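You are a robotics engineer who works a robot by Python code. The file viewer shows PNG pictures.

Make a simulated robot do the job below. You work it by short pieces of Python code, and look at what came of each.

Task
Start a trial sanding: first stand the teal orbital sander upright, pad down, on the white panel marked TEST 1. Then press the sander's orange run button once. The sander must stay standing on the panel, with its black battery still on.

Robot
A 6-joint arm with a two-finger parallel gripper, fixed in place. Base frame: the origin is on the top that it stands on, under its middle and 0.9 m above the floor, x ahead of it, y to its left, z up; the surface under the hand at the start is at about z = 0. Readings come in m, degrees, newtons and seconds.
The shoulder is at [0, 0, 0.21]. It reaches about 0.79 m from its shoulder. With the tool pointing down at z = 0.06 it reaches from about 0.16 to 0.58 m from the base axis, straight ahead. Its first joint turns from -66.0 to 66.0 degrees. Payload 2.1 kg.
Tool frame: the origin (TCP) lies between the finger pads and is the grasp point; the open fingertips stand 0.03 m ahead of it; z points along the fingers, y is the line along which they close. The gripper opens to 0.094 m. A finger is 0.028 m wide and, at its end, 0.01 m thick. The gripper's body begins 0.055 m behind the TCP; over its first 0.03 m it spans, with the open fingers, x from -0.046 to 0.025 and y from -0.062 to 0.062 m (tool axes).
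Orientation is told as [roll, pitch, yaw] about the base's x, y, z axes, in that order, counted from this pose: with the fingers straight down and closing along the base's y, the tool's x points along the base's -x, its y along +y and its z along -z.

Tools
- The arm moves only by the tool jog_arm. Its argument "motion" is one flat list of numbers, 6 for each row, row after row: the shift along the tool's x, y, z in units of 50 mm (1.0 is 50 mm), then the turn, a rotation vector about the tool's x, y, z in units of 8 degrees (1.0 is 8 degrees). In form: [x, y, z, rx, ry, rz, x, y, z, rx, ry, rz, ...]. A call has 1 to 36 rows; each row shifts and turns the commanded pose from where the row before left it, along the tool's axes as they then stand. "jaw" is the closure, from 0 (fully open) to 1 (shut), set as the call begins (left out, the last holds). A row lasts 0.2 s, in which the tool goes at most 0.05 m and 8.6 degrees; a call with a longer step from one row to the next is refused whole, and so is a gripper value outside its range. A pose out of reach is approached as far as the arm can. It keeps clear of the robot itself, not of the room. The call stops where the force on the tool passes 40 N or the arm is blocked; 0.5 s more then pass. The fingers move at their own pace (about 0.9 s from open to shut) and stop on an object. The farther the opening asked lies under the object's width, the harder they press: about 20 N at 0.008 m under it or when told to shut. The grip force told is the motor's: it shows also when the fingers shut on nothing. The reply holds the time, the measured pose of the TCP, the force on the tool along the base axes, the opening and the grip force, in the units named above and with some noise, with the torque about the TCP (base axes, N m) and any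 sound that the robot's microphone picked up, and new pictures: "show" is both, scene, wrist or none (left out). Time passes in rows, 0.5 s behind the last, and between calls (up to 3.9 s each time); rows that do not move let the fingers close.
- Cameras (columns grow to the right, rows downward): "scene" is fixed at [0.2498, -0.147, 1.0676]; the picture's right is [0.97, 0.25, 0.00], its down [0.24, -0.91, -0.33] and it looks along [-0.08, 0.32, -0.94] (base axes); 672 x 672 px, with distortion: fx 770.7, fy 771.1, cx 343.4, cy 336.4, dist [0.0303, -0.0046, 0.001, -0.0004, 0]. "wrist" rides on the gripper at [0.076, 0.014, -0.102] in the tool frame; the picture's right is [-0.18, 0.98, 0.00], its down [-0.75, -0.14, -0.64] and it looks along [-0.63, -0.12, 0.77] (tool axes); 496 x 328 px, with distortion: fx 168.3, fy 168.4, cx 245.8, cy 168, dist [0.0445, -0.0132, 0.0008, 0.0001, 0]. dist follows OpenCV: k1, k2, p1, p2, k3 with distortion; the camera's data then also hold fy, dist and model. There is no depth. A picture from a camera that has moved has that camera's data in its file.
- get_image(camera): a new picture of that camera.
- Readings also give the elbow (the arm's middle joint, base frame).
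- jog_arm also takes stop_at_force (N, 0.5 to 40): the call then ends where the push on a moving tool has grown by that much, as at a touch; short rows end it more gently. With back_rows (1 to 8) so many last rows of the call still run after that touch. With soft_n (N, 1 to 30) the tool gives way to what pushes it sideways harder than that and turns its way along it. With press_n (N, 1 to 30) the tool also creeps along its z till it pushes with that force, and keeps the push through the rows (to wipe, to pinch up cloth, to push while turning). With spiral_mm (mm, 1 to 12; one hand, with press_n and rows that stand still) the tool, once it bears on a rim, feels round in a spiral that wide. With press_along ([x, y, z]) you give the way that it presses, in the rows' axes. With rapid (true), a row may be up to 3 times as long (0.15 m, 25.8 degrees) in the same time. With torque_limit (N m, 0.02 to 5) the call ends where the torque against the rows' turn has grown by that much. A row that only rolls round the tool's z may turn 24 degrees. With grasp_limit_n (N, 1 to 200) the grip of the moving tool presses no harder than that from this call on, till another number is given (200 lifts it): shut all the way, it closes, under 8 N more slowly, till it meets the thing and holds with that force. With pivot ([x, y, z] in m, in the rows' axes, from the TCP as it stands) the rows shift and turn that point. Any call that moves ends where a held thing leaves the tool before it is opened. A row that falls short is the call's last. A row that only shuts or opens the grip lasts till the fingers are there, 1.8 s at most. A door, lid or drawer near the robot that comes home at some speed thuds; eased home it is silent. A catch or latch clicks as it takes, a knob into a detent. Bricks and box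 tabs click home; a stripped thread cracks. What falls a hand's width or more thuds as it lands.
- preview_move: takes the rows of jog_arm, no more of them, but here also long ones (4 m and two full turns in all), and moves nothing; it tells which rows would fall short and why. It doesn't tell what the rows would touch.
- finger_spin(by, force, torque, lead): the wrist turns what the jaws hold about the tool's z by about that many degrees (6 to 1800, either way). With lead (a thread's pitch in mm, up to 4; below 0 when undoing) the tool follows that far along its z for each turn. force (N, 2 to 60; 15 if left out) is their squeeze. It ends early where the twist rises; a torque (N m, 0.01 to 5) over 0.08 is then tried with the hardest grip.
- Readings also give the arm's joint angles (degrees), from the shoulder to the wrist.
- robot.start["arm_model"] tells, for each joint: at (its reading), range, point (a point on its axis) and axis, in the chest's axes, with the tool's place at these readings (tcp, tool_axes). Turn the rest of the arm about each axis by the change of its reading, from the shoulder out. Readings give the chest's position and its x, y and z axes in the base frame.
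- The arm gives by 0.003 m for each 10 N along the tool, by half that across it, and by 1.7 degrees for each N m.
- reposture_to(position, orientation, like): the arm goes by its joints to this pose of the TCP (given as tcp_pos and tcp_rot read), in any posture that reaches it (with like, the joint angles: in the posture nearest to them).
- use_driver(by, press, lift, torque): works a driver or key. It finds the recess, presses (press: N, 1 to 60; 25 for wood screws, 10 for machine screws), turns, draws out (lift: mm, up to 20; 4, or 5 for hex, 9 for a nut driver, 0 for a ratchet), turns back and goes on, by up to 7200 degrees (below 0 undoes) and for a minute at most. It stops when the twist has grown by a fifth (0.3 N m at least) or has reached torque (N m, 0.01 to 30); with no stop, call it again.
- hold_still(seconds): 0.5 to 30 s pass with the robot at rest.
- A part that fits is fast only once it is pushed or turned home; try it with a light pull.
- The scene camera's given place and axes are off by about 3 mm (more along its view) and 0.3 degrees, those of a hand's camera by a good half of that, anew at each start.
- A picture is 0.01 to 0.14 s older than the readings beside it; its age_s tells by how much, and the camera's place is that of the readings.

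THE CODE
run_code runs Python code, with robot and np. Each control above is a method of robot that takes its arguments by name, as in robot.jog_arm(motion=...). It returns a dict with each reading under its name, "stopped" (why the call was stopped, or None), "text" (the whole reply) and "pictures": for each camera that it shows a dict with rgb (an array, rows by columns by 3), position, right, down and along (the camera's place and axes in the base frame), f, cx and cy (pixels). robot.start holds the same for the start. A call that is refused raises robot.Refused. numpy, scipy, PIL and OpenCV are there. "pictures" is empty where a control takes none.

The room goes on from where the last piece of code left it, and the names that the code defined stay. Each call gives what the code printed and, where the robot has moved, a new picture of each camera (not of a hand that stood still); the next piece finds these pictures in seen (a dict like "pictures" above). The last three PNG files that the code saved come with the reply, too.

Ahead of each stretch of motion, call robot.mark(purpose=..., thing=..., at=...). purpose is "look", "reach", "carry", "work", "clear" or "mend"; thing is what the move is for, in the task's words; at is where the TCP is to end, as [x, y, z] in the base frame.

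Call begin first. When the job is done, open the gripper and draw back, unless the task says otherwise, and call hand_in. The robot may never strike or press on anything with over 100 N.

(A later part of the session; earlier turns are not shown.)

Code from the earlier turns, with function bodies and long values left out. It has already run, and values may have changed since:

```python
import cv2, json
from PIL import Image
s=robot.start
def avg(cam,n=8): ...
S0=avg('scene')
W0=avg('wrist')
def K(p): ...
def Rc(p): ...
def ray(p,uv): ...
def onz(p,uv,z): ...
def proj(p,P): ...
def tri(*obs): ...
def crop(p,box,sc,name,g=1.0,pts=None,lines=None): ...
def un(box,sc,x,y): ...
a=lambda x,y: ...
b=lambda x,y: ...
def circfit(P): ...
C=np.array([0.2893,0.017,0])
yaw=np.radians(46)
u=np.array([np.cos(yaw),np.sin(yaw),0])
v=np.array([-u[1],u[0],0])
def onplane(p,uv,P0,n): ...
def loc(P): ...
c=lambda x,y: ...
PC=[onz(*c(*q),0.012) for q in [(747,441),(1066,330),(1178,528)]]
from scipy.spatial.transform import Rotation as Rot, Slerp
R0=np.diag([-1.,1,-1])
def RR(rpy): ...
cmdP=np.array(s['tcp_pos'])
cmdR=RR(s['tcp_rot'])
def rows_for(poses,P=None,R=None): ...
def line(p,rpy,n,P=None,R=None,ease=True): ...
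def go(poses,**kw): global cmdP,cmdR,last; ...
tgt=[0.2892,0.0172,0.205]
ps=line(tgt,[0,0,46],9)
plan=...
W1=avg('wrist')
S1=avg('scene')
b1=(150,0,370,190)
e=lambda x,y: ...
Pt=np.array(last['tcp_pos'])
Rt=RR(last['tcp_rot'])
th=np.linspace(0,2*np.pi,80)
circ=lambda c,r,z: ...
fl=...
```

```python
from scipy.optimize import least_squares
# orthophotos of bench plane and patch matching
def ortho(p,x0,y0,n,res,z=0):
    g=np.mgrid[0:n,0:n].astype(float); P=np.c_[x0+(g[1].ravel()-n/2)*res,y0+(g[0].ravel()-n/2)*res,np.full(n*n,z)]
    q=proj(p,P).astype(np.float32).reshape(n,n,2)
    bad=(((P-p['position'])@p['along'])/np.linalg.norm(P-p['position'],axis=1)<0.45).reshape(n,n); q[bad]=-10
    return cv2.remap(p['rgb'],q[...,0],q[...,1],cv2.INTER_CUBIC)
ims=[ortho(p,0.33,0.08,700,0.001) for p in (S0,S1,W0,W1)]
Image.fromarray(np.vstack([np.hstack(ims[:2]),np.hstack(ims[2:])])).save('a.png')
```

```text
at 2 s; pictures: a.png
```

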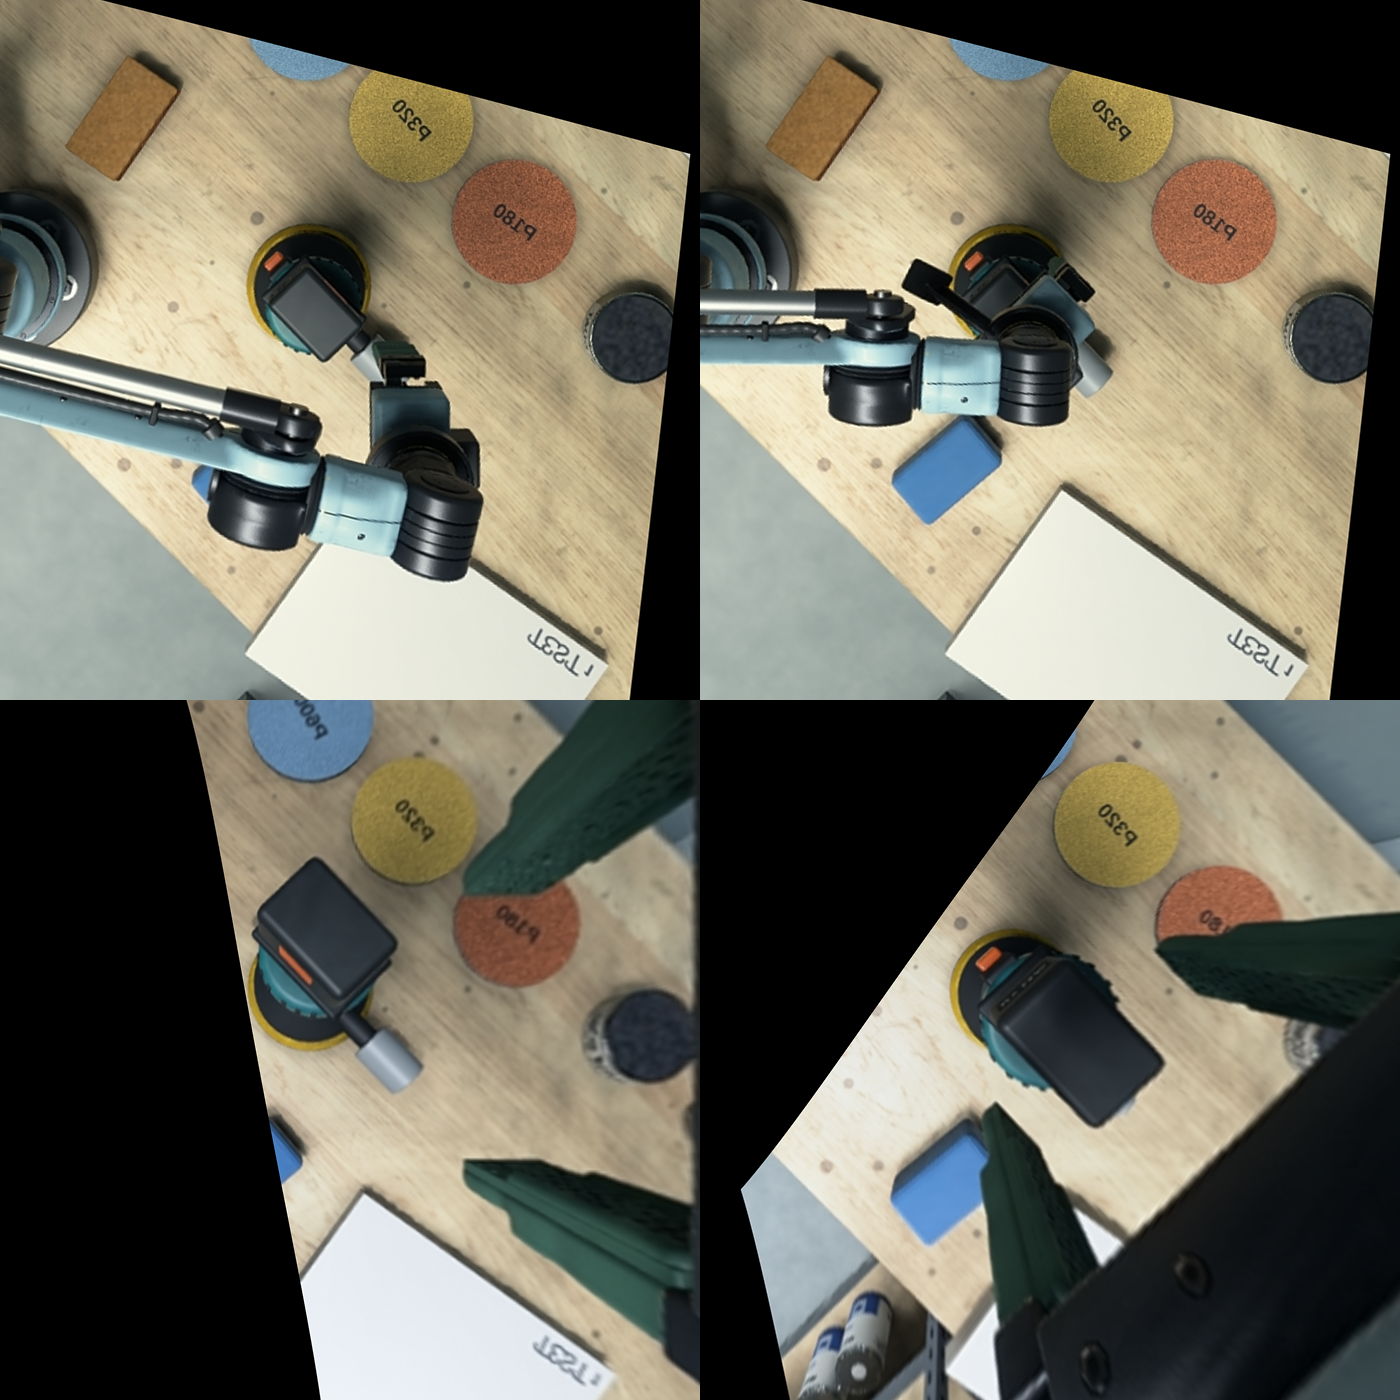

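```python
def hp(im):
    g=cv2.cvtColor(im,cv2.COLOR_RGB2GRAY).astype(np.float32); return cv2.GaussianBlur(g,(0,0),1.2)/(cv2.GaussianBlur(g,(0,0),7)+1)
H=[hp(i) for i in ims]; cams=[S0,S1,W0,W1]
def o2w(x,y): return np.array([0.33+(x-350)*.001,0.08+(y-350)*.001,0])
def match(i,j,x,y,h=11,sr=10):
    T=H[i][y-h:y+h+1,x-h:x+h+1]; I=H[j][y-h-sr:y+h+sr+1,x-h-sr:x+h+sr+1]
    r=cv2.matchTemplate(I,T,cv2.TM_CCOEFF_NORMED); _,m,_,l=cv2.minMaxLoc(r)
    if min(l)==0 or max(l)==2*sr: return None
    f=lambda A,B,C_:0.5*(A-C_)/(A-2*B+C_)
    return m,x+l[0]-sr+f(*r[l[1],l[0]-1:l[0]+2]),y+l[1]-sr+f(*r[l[1]-1:l[1]+2,l[0]])
tracks=[]
for (x,y,js,z) in [(257,218,[3],0),(214,263,[3],0),(173,305,[3],0),(383,307,[2,3],0),(124,465,[3],0),(412,121,[2,3],0.001),(514,222,[2],0.001),(466,285,[2],0),(231,569,[3],0),(320,73,[2],0.001)]:
    ob=[(0,proj(S0,o2w(x,y))[0])]
    for j in js:
        m=match(0,j,x,y,h=(20 if z else 10))
        print(x,y,j,None if m is None else np.round([m[0],m[1]-x,m[2]-y],2))
        if m and m[0]>0.7: ob.append((j,proj(cams[j],o2w(m[1],m[2]))[0]))
    if len(ob)>1: tracks.append((ob,z,0.3))
for ob in [[(0,a(200,400)[1]),(2,b(232,122)[1]),(3,e(590,372)[1])],[(0,a(385,690)[1]),(3,e(320,428)[1])],[(0,a(818,432)[1]),(2,b(607,803)[1])],
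  [(0,a(268,372)[1]),(2,b(158,215)[1]),(3,e(580,485)[1])],[(0,a(620,145)[1]),(2,b(660,565)[1]),(3,e(612,785)[1])],[(0,a(780,380)[1]),(2,b(540,820)[1]),(3,e(425,812)[1])],[(0,a(418,600)[1]),(2,b(85,545)[1]),(3,e(345,528)[1])],[(0,a(215,618)[1]),(3,e(443,303)[1])]]:
    tracks.append((ob,None,0.8))
def adj(p,d):
    q=dict(p); R=Rc(p); q['position']=p['position']+R.T@d[:3]; R2=Rot.from_rotvec(d[3:]).as_matrix()@R
    q['right'],q['down'],q['along']=R2; return q
def cs(x): return {0:adj(S0,x[:6]),2:adj(W0,x[6:12]+x[12:18]),3:adj(W1,x[6:12]+x[18:24])}
sg=np.r_[.003,.003,.005,[np.radians(.3)]*3,.0017,.0017,.0025,[np.radians(.18)]*3,([.0007]*3+[np.radians(.12)]*3)*2]
def res(x):
    c_=cs(x); r=list(x[:24]/sg)
    for k,(ob,z,sd) in enumerate(tracks):
        X=x[24+3*k:27+3*k]
        for j,uv in ob: r+=list((proj(c_[j],X)[0]-uv)/sd)
        if z is not None: r.append((X[2]-z)/0.0005)
    return np.array(r)
x0=np.r_[np.zeros(24),np.concatenate([tri(*[(cams[j],uv) for j,uv in ob])[0] for ob,_,_ in tracks])]
sol=least_squares(res,x0,x_scale=1e-3,loss='soft_l1'); X=sol.x
print(sol.cost,len(sol.fun),(X[:24]/sg).round(1)); print(X[24:].reshape(-1,3).round(4))
cc=cs(X)
for z in (0.1,0.105,0.11):
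    print(z,circfit([onz(cc[3],e(*q)[1],z) for q in [(303,535),(301,580),(321,640),(349,678),(639,660),(665,618),(677,570),(672,518),(657,468),(635,430)]]),
     circfit([onz(cc[0],a(*q)[1],z) for q in [(393,165),(463,148),(535,148),(315,210),(262,272),(770,512),(742,578),(692,637),(615,685),(540,703),(465,700),(320,640)]]))
print('pad',circfit([onz(cc[3],e(*q)[1],0.002) for q in [(296,420),(312,325),(375,240),(480,199),(580,230),(650,310),(677,410)]]))
```

```text
257 218 3 [0.96 3.87 5.43]
214 263 3 [ 0.26 -4.08 -7.04]
173 305 3 [ 0.3  -1.19 -6.26]
383 307 2 [0.87 1.19 3.45]
383 307 3 None
124 465 3 [0.98 2.43 1.7 ]
412 121 2 [0.92 3.01 0.16]
412 121 3 [0.97 5.99 4.76]
514 222 2 [0.85 3.1  1.8 ]
466 285 2 [0.97 0.98 4.36]
231 569 3 [0.98 0.43 1.97]
320 73 2 [ 0.09 -3.14  1.1 ]
10.567970023436292 103 [ 0.2 -0.2  0.1 -0.9 -0.2  0.5  0.  -0.2 -0.3 -0.4 -1.1 -2.8  0.1 -0.1
  0.2  0.1 -0.8  0.  -0.1  0.1 -0.3 -0.4  0.1 -0.9]
[[ 2.380e-01 -4.550e-02 -1.000e-04]
 [ 3.637e-01  4.360e-02 -1.000e-04]
 [ 1.040e-01  2.011e-01 -0.000e+00]
 [ 3.929e-01 -1.427e-01  1.200e-03]
 [ 4.947e-01 -4.150e-02  1.100e-03]
 [ 4.467e-01  2.190e-02 -1.000e-04]
 [ 2.107e-01  3.058e-01 -1.000e-04]
 [ 2.431e-01  1.210e-02  1.232e-01]
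 [ 2.804e-01 -2.480e-02  1.272e-01]
 [ 3.355e-01  3.110e-02  1.239e-01]
 [ 2.527e-01  1.300e-02  1.615e-01]
 [ 2.966e-01  5.880e-02  1.603e-01]
 [ 3.258e-01  3.020e-02  1.600e-01]
 [ 2.812e-01 -1.470e-02  1.614e-01]
 [ 2.537e-01 -1.510e-02  9.290e-02]]
0.1 (array([0.2949, 0.0262]), np.float64(0.0471), np.float64(0.0003)) (array([0.2896, 0.0246]), np.float64(0.0436), np.float64(0.0003))
0.105 (array([0.2932, 0.0249]), np.float64(0.046), np.float64(0.0003)) (array([0.2894, 0.0237]), np.float64(0.0433), np.float64(0.0003))
0.11 (array([0.2916, 0.0236]), np.float64(0.0448), np.float64(0.0003)) (array([0.2892, 0.0228]), np.float64(0.0431), np.float64(0.0003))
pad (array([0.2896, 0.023 ]), np.float64(0.0629), np.float64(0.0004))
at 2 s; pictures: none, as the robot has not moved
```

```python
tgt=[0.2900,0.0222,0.155]
robot.mark(purpose='reach',thing='teal orbital sander',at=[0.290,0.0222,0.113])
go(line(tgt,[0,0,46],5))
W2=avg('wrist')
Pt=np.array(last['tcp_pos']);Rt=RR(last['tcp_rot'])
fl=[np.array([Pt+Rt@np.array(q) for q in [(0.014,y,-0.03),(0.014,y,0.03),(-0.014,y,0.03),(-0.014,y,-0.03)]]) for y in (-0.047,0.047)]
b2=(160,30,340,210)
crop(W2,b2,6,'a.png',0.6,lines=fl+[circ(Pt,0.044,0.113),circ(Pt,0.0625,0)])
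```

```text
clock: 3.6
tcp_pos: [0.29, 0.0233, 0.1551]
tcp_rot: [0.0, -0.3, 46.2]
contact_force: [-0.2, 0.2, -0.4]
torque: [0.02, 0.0, 0.02]
opening: 0.0942
finger_force: 0.1
joint angles: [-4.5, -8.0, 0.0, 115.4, 0.1, 89.9, -41.6]
elbow: [-0.0347, -0.0031, 0.4572]
joints allow a turn about the tool's z of: [210.0, -130.0]
chest position: [0.0004, 0.0004, 0.2098]
chest axes: [[1.0, 0.0, 0.0], [0.0, 1.0, 0.0], [0.0, 0.0, 1.0]]
at 4 s; pictures: scene, wrist, a.png
```

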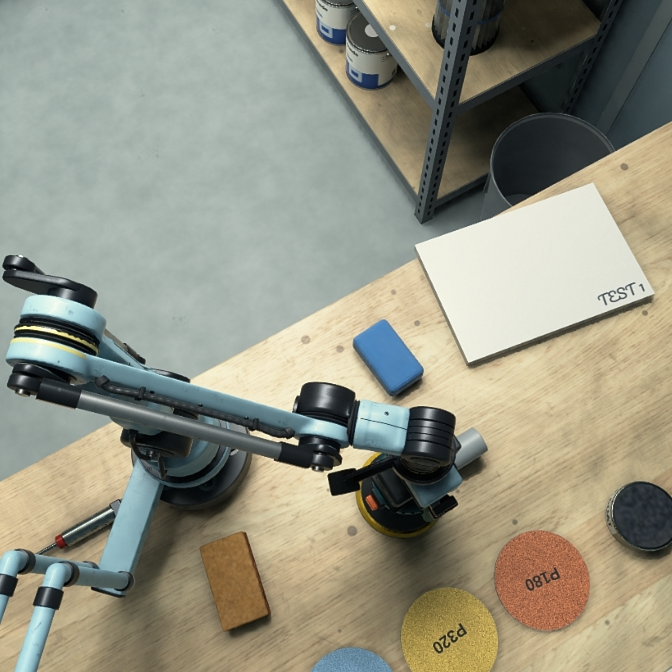

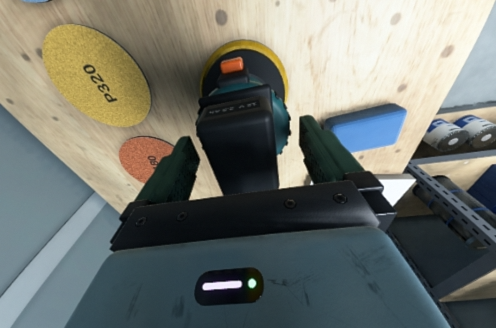

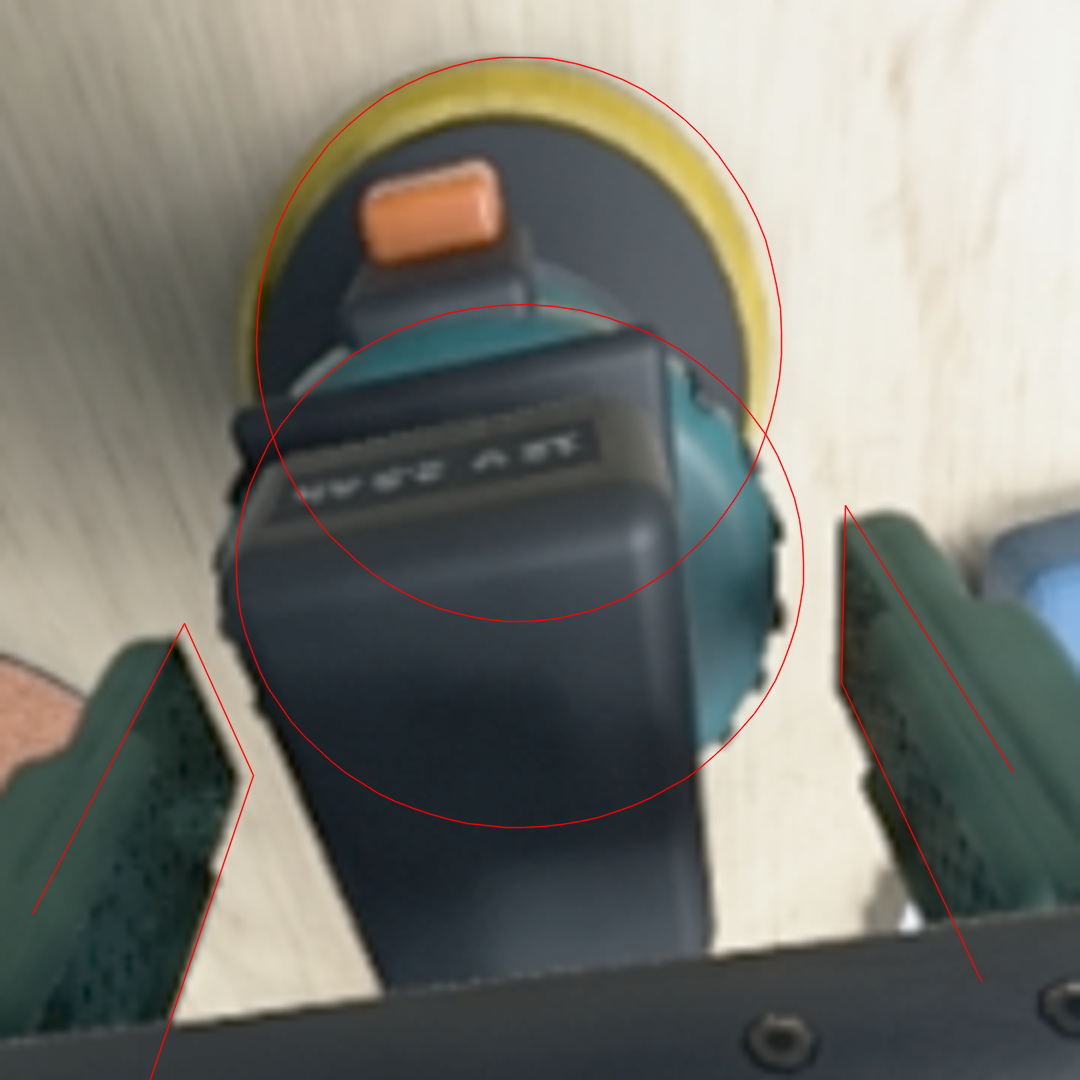

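```python
Rg=RR([0,0,46])
ps=[(np.array(p),Rg) for p in [(0.2909,0.0213,0.152),(0.2914,0.0209,0.147),(0.2914,0.0209,0.137),(0.2914,0.0209,0.125),(0.2914,0.0209,0.117),(0.2914,0.0209,0.113)]]
robot.mark(purpose='reach',thing='teal orbital sander',at=[0.2914,0.0209,0.113])
go(ps,stop_at_force=5)
W3=avg('wrist')
crop(W3,b2,6,'a.png',0.6)
```

```text
clock: 5.8
tcp_pos: [0.2924, 0.023, 0.112]
tcp_rot: [0.0, -0.3, 46.2]
contact_force: [0.1, 0.1, 0.4]
torque: [0.02, -0.01, 0.01]
opening: 0.0942
finger_force: 0.0
joint angles: [-4.4, -1.3, 0.0, 127.4, 0.2, 89.9, -41.6]
elbow: [-0.0065, 0.002, 0.4606]
joints allow a turn about the tool's z of: [210.0, -130.0]
chest position: [0.0004, 0.0004, 0.2098]
chest axes: [[1.0, 0.0, 0.0], [0.0, 1.0, 0.0], [0.0, 0.0, 1.0]]
at 6 s; pictures: scene, wrist, a.png
```

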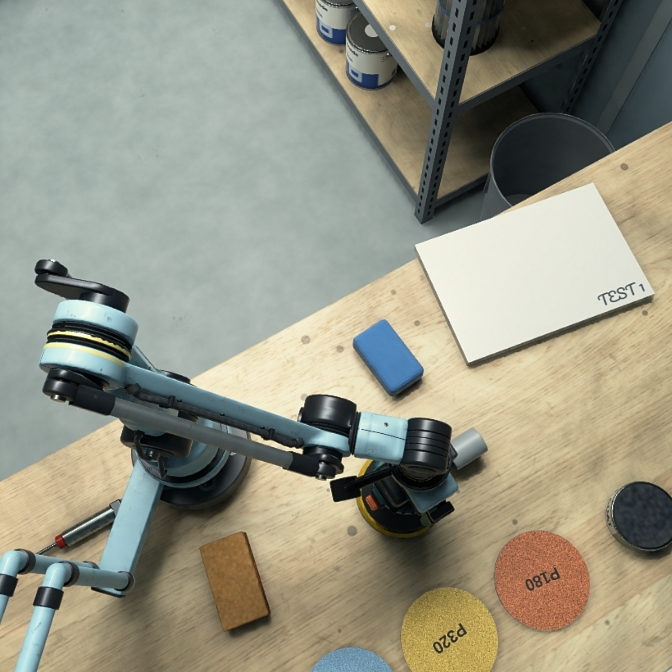

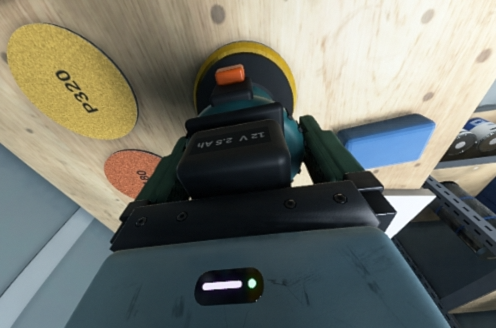

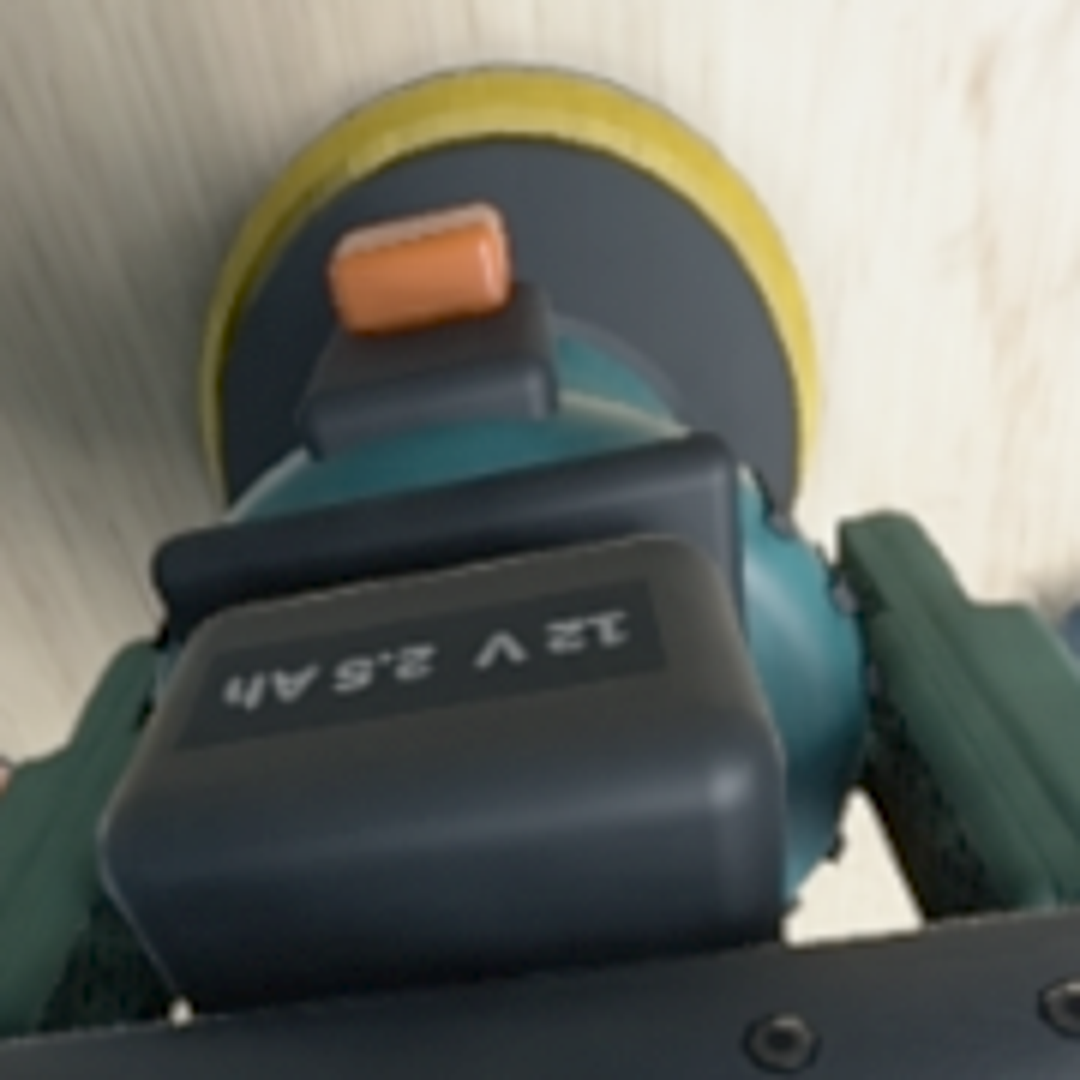

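```python
go([(cmdP,cmdR)]*3,jaw=1)
W4=avg('wrist'); G4=dict(last)
crop(W4,b2,6,'a.png',0.6)
f2=lambda x,y:(W2,un(b2,6,x,y)); f3=lambda x,y:(W3,un(b2,6,x,y))
C=np.array([0.2905,0.0215,0])
for n,o in [('btn top front edge',[e(440,280),f2(428,187),f3(415,238)]),('btn bottom front',[e(440,273),f2(428,171),f3(415,216)]),('btn top rear',[e(447,331),f2(440,254),f3(425,323)]),('plateFL',[b(232,122),e(590,372),f2(660,330),f3(725,440)]),('batFL',[b(158,215),e(580,485),f2(643,540),f3(727,790)])]:
    P_,r_=tri(*o); print(n,loc(P_),r_)
```

```text
clock: 7.3
tcp_pos: [0.2923, 0.0228, 0.1121]
tcp_rot: [0.0, -0.2, 46.2]
contact_force: [-0.4, 1.2, -0.1]
mean force: [-0.41, 1.28, 0.26]
torque: [0.03, 0.03, 0.01]
opening: 0.088
finger_force: 19.8
joint angles: [-4.4, -1.3, 0.0, 127.4, 0.1, 89.9, -41.6]
elbow: [-0.0056, 0.0035, 0.4604]
joints allow a turn about the tool's z of: [210.0, -130.0]
chest position: [0.0004, 0.0004, 0.2098]
chest axes: [[1.0, 0.0, 0.0], [0.0, 1.0, 0.0], [0.0, 0.0, 1.0]]
btn top front edge [-0.0542 -0.0008  0.0896] [array([0.3, 0.7]), array([ 0.5, -0.5]), array([-1.2, -0.4])]
btn bottom front [-0.0545 -0.0012  0.0793] [array([0.1, 0.4]), array([ 0.5, -0.2]), array([-0.8, -0.3])]
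btn top rear [-0.0451 -0.0015  0.0877] [array([0., 0.]), array([0.2, 0.1]), array([-0.3, -0.1])]
plateFL [-0.0401  0.0261  0.1275] [array([-0.1, -0.4]), array([0.2, 0. ]), array([ 0.1, -0.4]), array([-1.1,  0.9])]
batFL [-0.0325  0.0201  0.1649] [array([ 0. , -0.1]), array([0.1, 0.4]), array([ 0.7, -1.2]), array([-1.5,  1.1])]
at 7 s; pictures: scene, wrist, a.png
```

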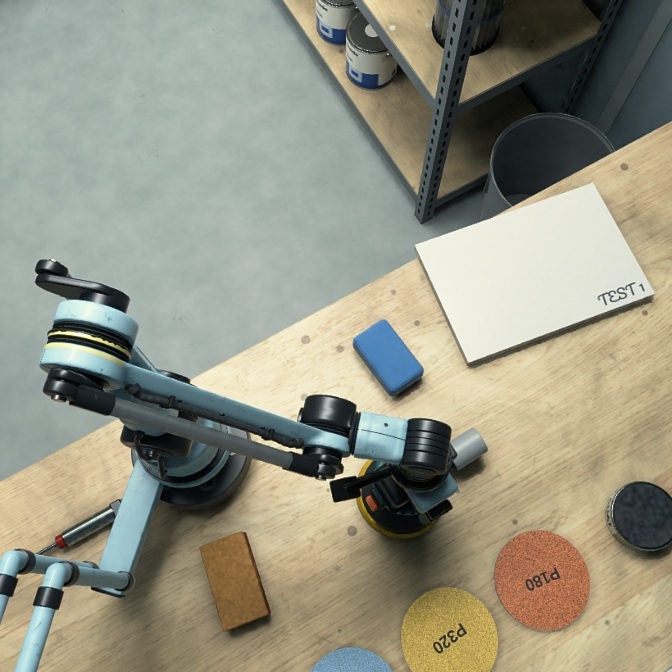

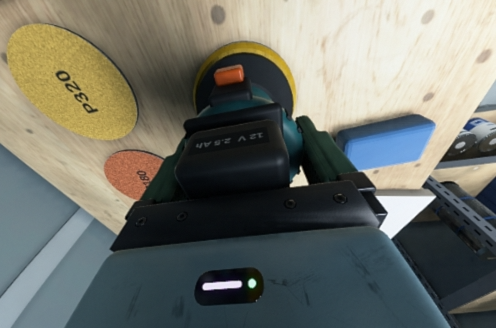

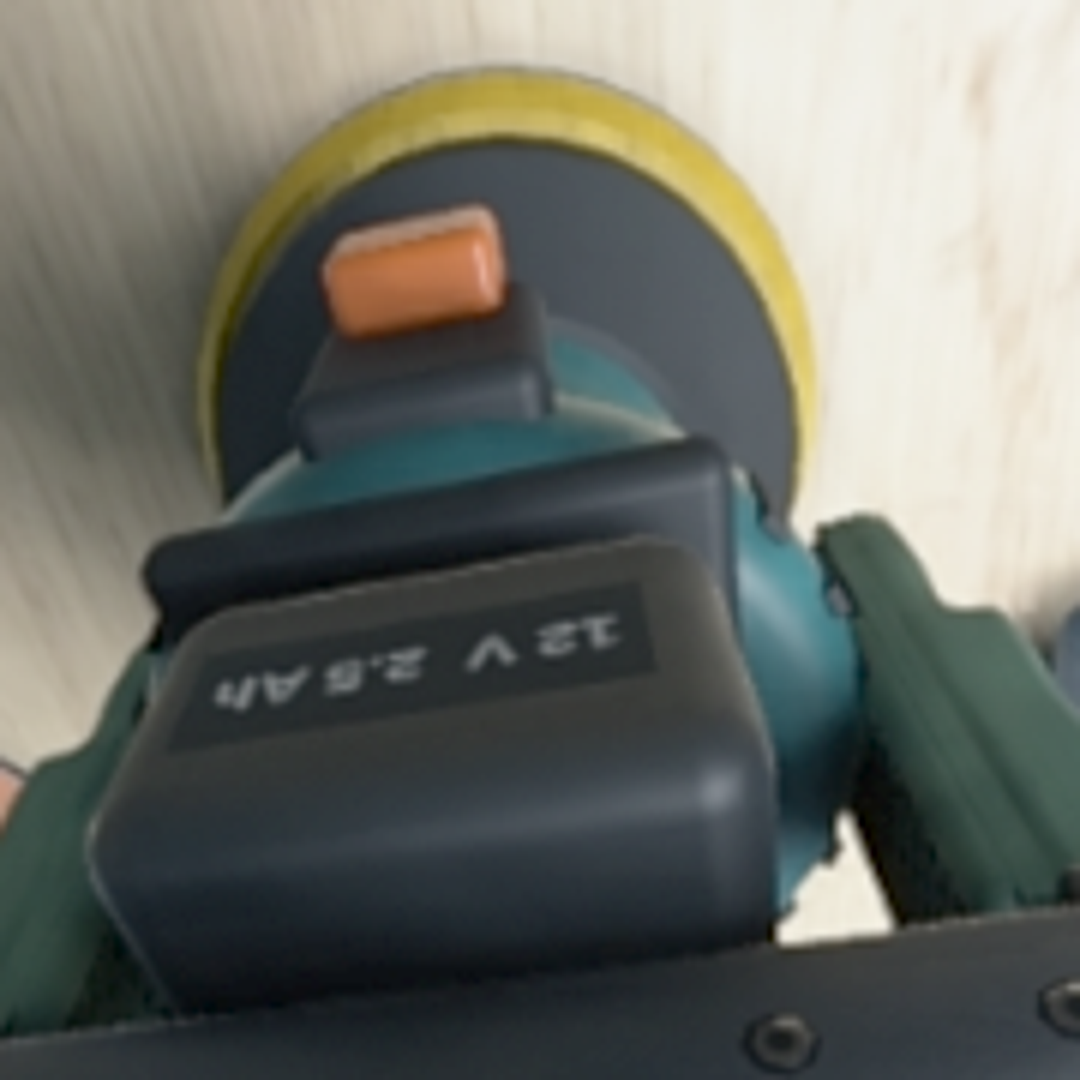

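```python
dest=np.array([0.386,0.373,0.0])
robot.mark(purpose='carry',thing='teal orbital sander',at=[0.386,0.373,0.126])
go(line([0.2914,0.0209,0.145],[0,0,46],5))
W5=avg('wrist',4)
crop(W5,b2,6,'a.png',0.6)
S1a=adj(S1,X[:6])
for z in (0.012,0.018): print([onz(S1a,q,z).round(3) for q in [(415,245),(592.5,183.5),(654,294),(469,361)]])
print('blue',tri((S1a,(422,372)),(W0,(302,20))))
```

```text
clock: 8.8
tcp_pos: [0.2924, 0.0234, 0.1432]
tcp_rot: [-0.1, -0.2, 46.2]
contact_force: [0.5, 0.2, -9.5]
torque: [0.01, -0.01, 0.0]
opening: 0.0878
finger_force: 19.7
joint angles: [-4.3, -6.5, 0.0, 118.1, 0.0, 89.8, -41.8]
elbow: [-0.0273, -0.0044, 0.4569]
joints allow a turn about the tool's z of: [210.0, -130.0]
chest position: [0.0004, 0.0004, 0.2098]
chest axes: [[1.0, 0.0, -0.0001], [0.0, 1.0, 0.0], [0.0001, 0.0, 1.0]]
[array([0.226, 0.384, 0.012]), array([0.469, 0.557, 0.012]), array([0.584, 0.395, 0.012]), array([0.342, 0.224, 0.012])]
[array([0.226, 0.381, 0.018]), array([0.468, 0.553, 0.018]), array([0.582, 0.392, 0.018]), array([0.341, 0.222, 0.018])]
blue (array([0.2782, 0.1746, 0.0638]), [array([-0.3, -0. ]), array([0. , 0.4])])
at 9 s; pictures: scene, wrist, a.png
```

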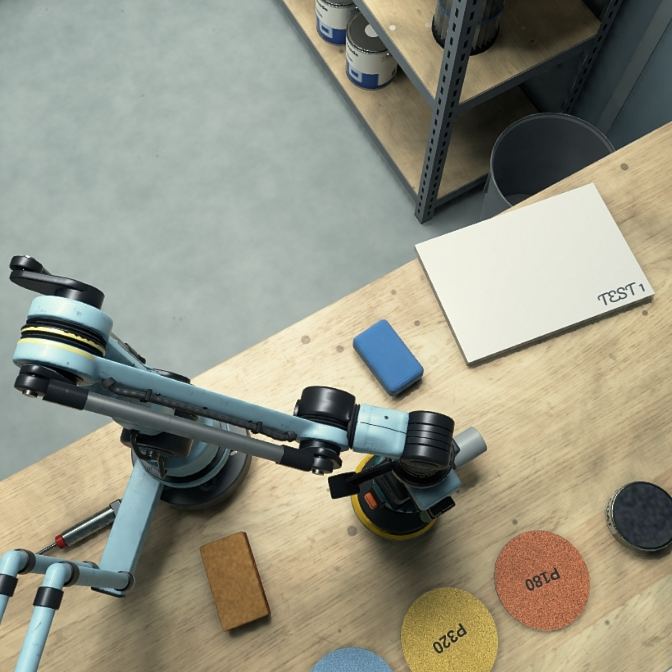

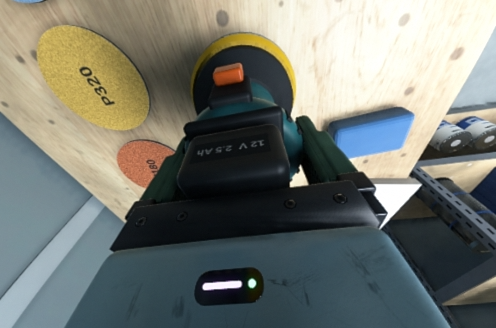

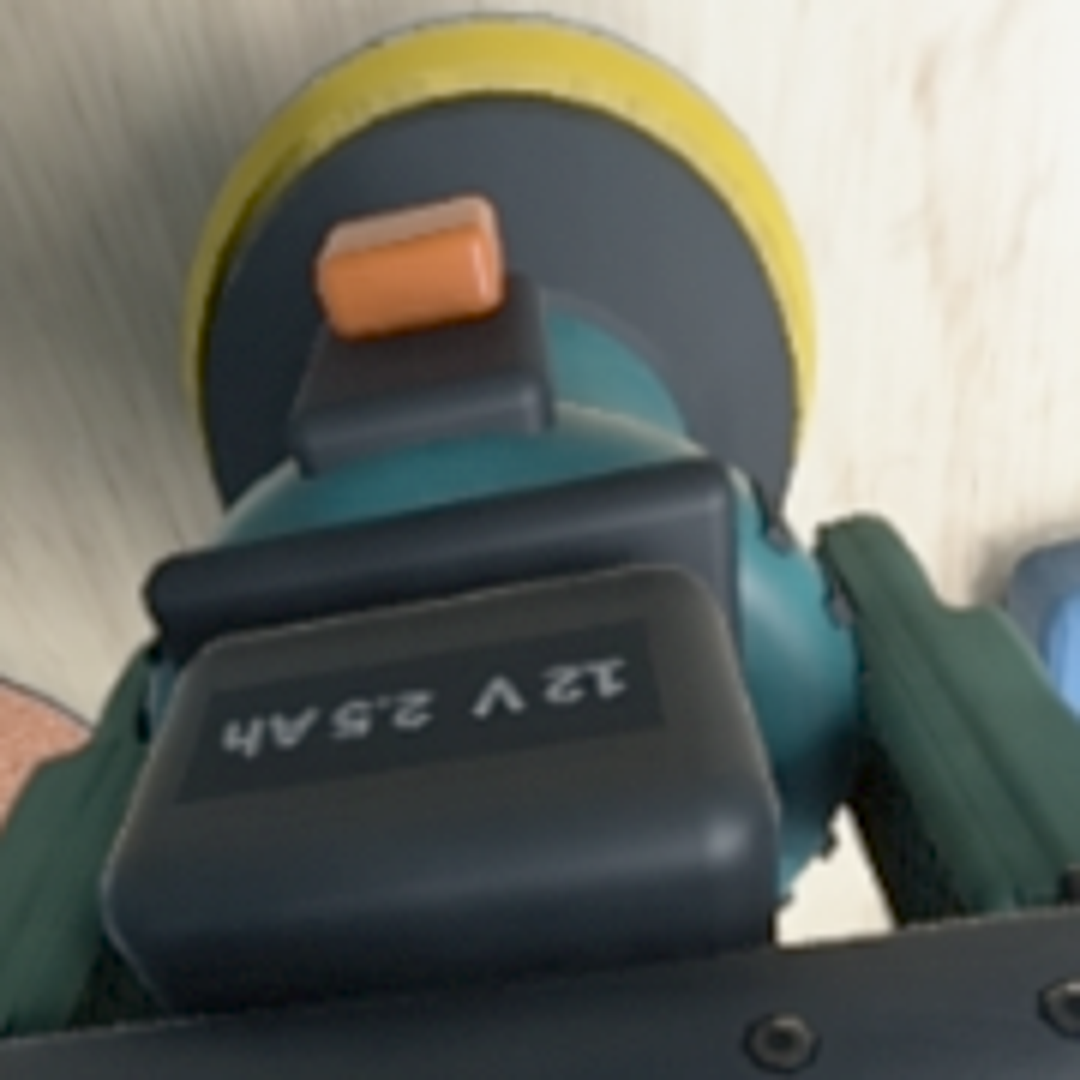

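```python
from math import comb
def bez(ctrl,rpy,n,R=None):
    R=cmdR if R is None else R
    ctrl=np.array(ctrl,float); m=len(ctrl)-1
    tt=np.linspace(0,1,400); B=sum(comb(m,i)*((1-tt)**(m-i)*tt**i)[:,None]*ctrl[i] for i in range(m+1))
    L=np.r_[0,np.cumsum(np.linalg.norm(np.diff(B,axis=0),axis=1))]; L/=L[-1]
    t=np.arange(1,n+1)/n; t=t*t*(3-2*t); sl=Slerp([0,1],Rot.from_matrix([R,RR(rpy)]))
    return [(np.array([np.interp(k,L,B[:,i]) for i in range(3)]),sl(min(k,1)).as_matrix()) for k in t]
ps=bez([cmdP,cmdP+[0.01,0.01,0.075],[0.41,0.15,0.21],[0.40,0.37,0.22],[0.397,0.383,0.16]],[0,0,44],18)
print(robot.preview_move(motion=rows_for(ps))['text'])
robot.mark(purpose='carry',thing='teal orbital sander',at=[0.390,0.376,0.126])
go(ps)
W6=avg('wrist'); S6=avg('scene',4)
b3=(160,15,340,195)
crop(W6,b3,6,'a.png',0.6)
```

```text
every row is in reach
clock: 12.8
tcp_pos: [0.3978, 0.3841, 0.1598]
tcp_rot: [0.0, 0.2, 43.8]
contact_force: [-0.6, -0.6, -9.9]
torque: [0.01, -0.01, -0.02]
opening: 0.0878
finger_force: 19.9
joint angles: [-44.0, 54.2, 0.0, 90.2, 0.1, 90.1, 0.1]
elbow: [0.1477, 0.1417, 0.3573]
joints allow a turn about the tool's z of: [170.0, -170.0]
chest position: [0.0004, 0.0004, 0.2098]
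chest axes: [[1.0, 0.0, -0.0001], [0.0, 1.0, -0.0001], [0.0001, 0.0001, 1.0]]
at 13 s; pictures: scene, wrist, a.png
```

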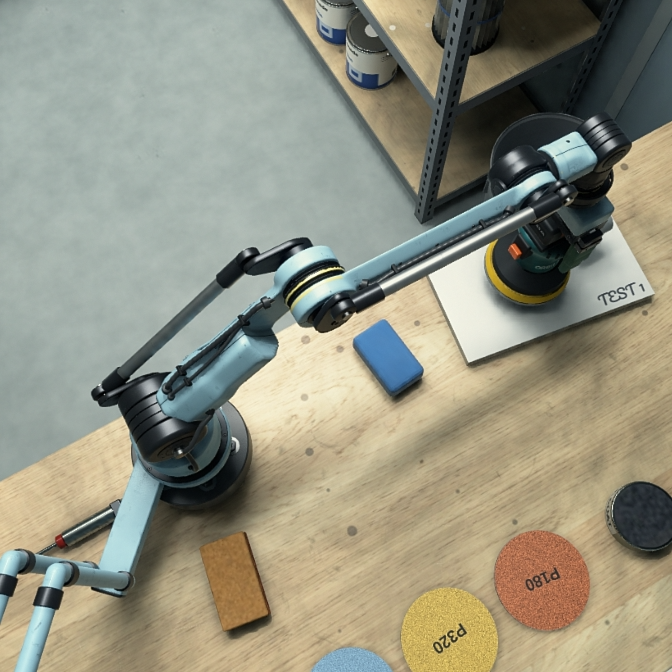

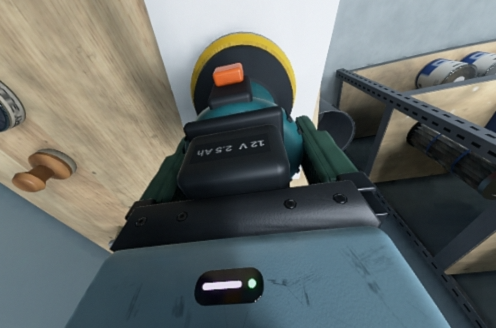

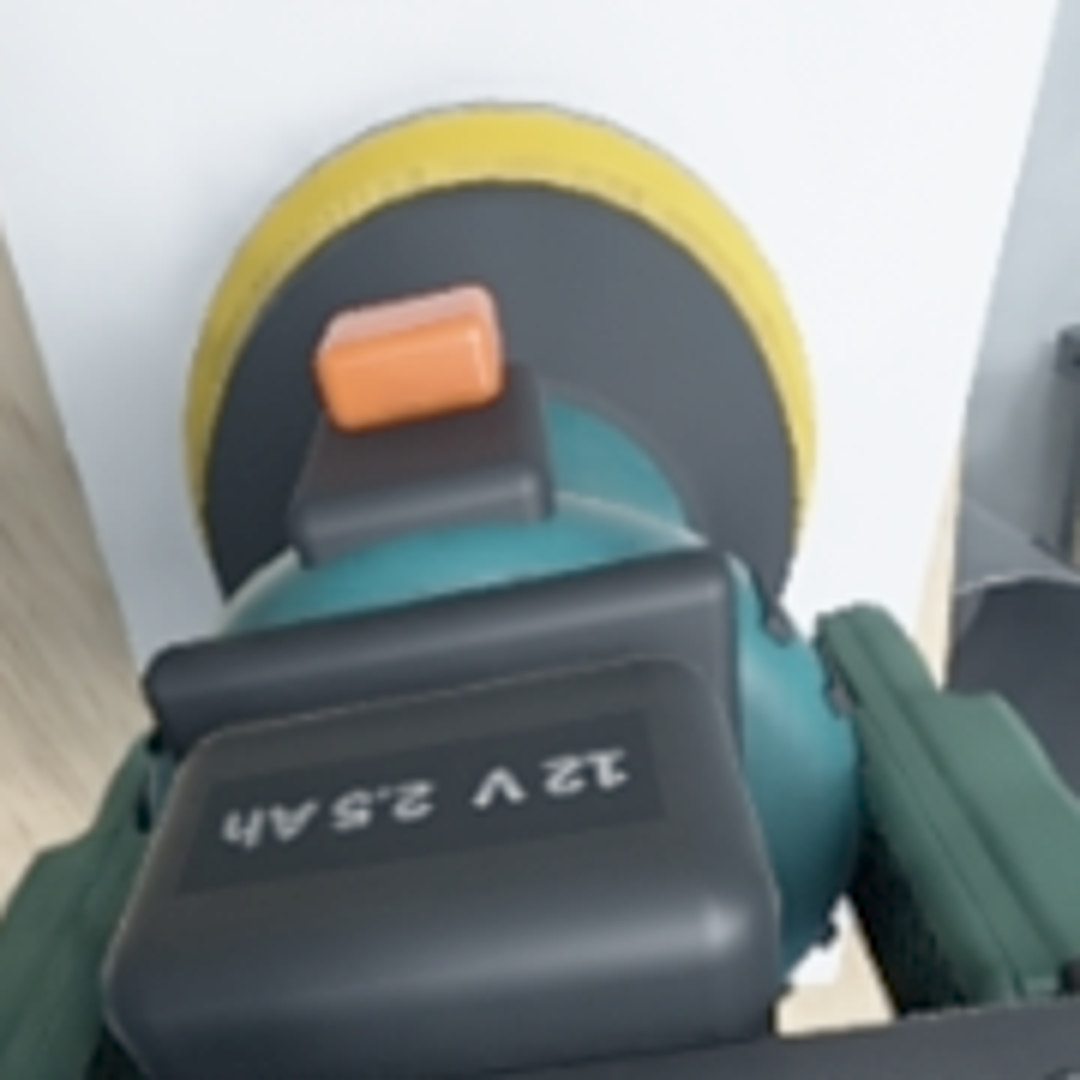

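```python
print(tri((S1a,(469,361)),(cc[2],(319,61.5))),tri((S1a,(654,293.5)),(cc[2],(382.5,155))))
Rg=RR([0,0,44])
ps=[(np.array([0.397,0.383,z]),Rg) for z in [0.155,0.150,0.145,0.141,0.138,0.1355,0.1335,0.1315,0.1295,0.1275,0.1255,0.1235]]
go(ps,stop_at_force=2.5)
W7=avg('wrist',4)
crop(W7,b3,6,'a.png',0.6)
```

```text
(array([0.3411, 0.222 , 0.0164]), [array([-0.2,  0.5]), array([ 0.5, -0. ])]) (array([0.5825, 0.395 , 0.0164]), [array([-0.2, -0.6]), array([-0.5,  0.2])])
clock: 14.8
tcp_pos: [0.3969, 0.3848, 0.1348]
tcp_rot: [0.0, 0.2, 43.8]
contact_force: [-0.5, 0.0, -8.6]
torque: [0.05, -0.06, -0.02]
opening: 0.0878
finger_force: 19.9
joint angles: [-43.9, 54.8, 0.0, 95.3, 0.1, 90.1, 0.0]
elbow: [0.1469, 0.1436, 0.3521]
joints allow a turn about the tool's z of: [170.0, -170.0]
chest position: [0.0004, 0.0004, 0.2098]
chest axes: [[1.0, 0.0, -0.0001], [0.0, 1.0, -0.0001], [0.0001, 0.0001, 1.0]]
stopped in row 8: the force on the tool changed by as much as was asked; the commanded pose now lies on the row's line, as far along as the tool got
at 15 s; pictures: scene, wrist, a.png
```

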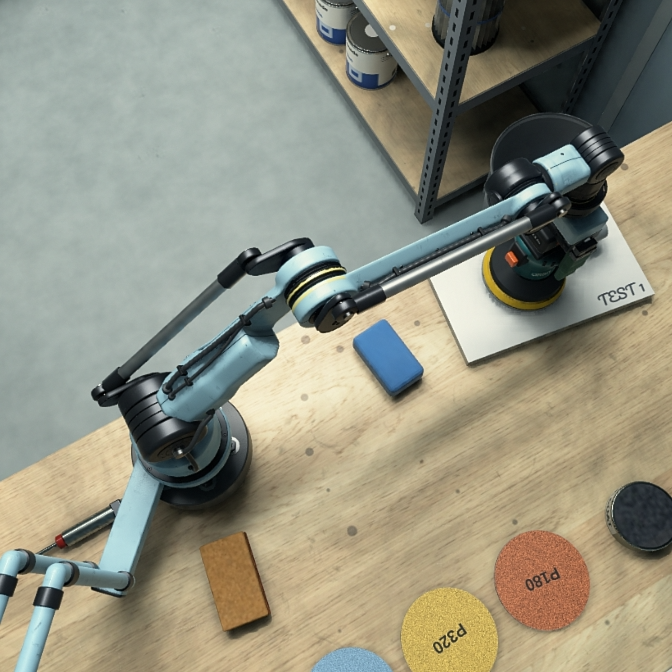

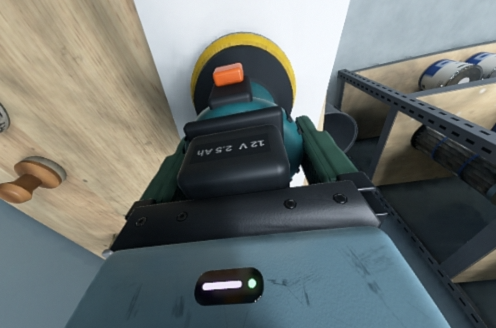

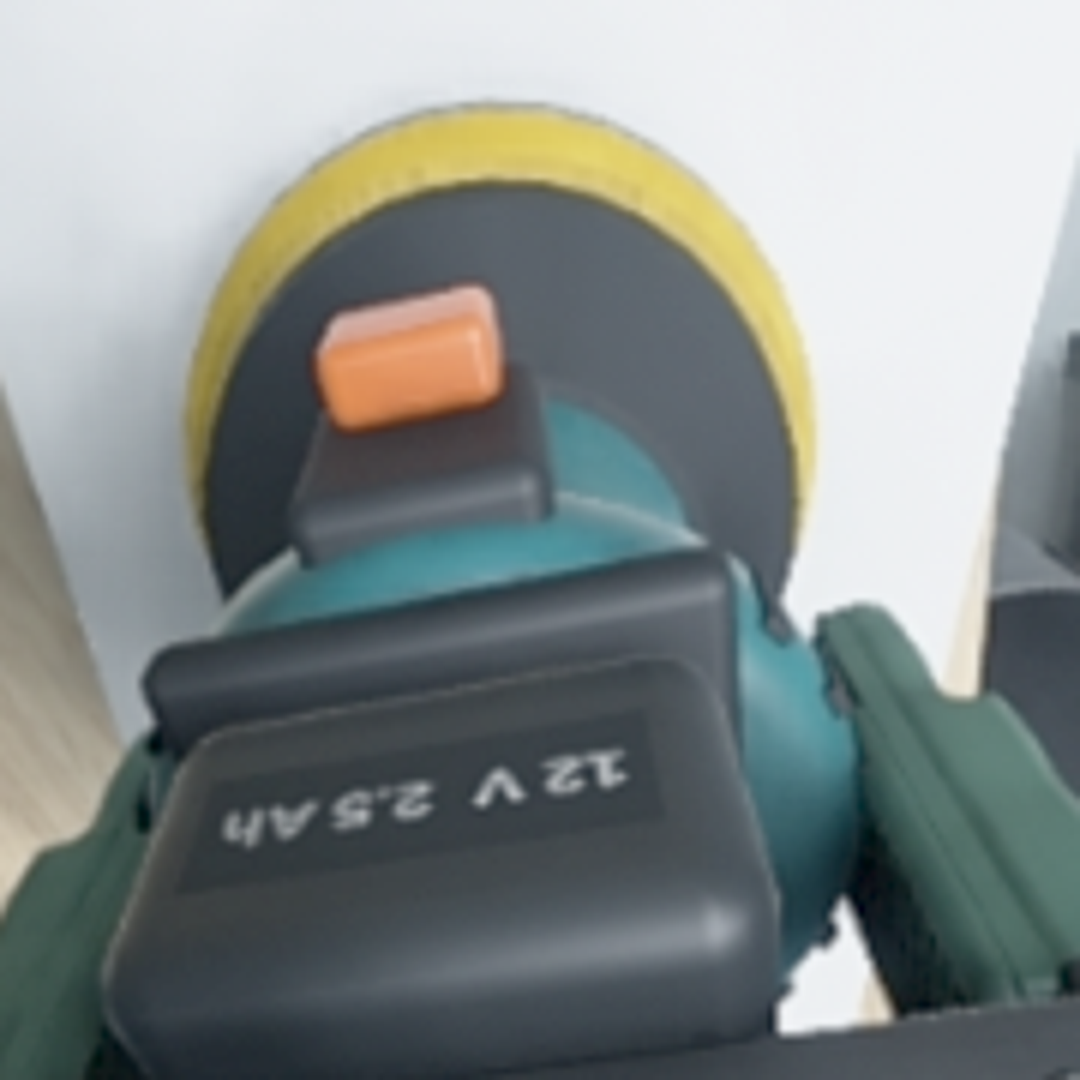

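```python
cmdP=np.array([0.397,0.383,0.1348]); cmdR=Rg
u2=np.array([np.cos(np.radians(44)),np.sin(np.radians(44)),0]); v2=np.array([-u2[1],u2[0],0])
t=cmdP-0.0068*u2+[0,0,-0.007]
go(line(t,[0,0,44],5,ease=False),stop_at_force=13)
W8=avg('wrist',4)
crop(W8,b2,6,'a.png',0.6)
```

```text
clock: 16.3
tcp_pos: [0.3922, 0.3791, 0.1311]
tcp_rot: [-0.1, 0.2, 43.8]
contact_force: [-1.0, 0.5, 0.2]
torque: [0.01, -0.06, 0.02]
opening: 0.0878
finger_force: 20.0
joint angles: [-43.9, 52.5, 0.0, 98.3, 0.0, 90.1, 0.0]
elbow: [0.1411, 0.1397, 0.3611]
joints allow a turn about the tool's z of: [170.0, -170.0]
chest position: [0.0004, 0.0004, 0.2098]
chest axes: [[1.0, 0.0, 0.0], [0.0, 1.0, 0.0], [0.0, 0.0, 1.0]]
at 16 s; pictures: scene, wrist, a.png
```

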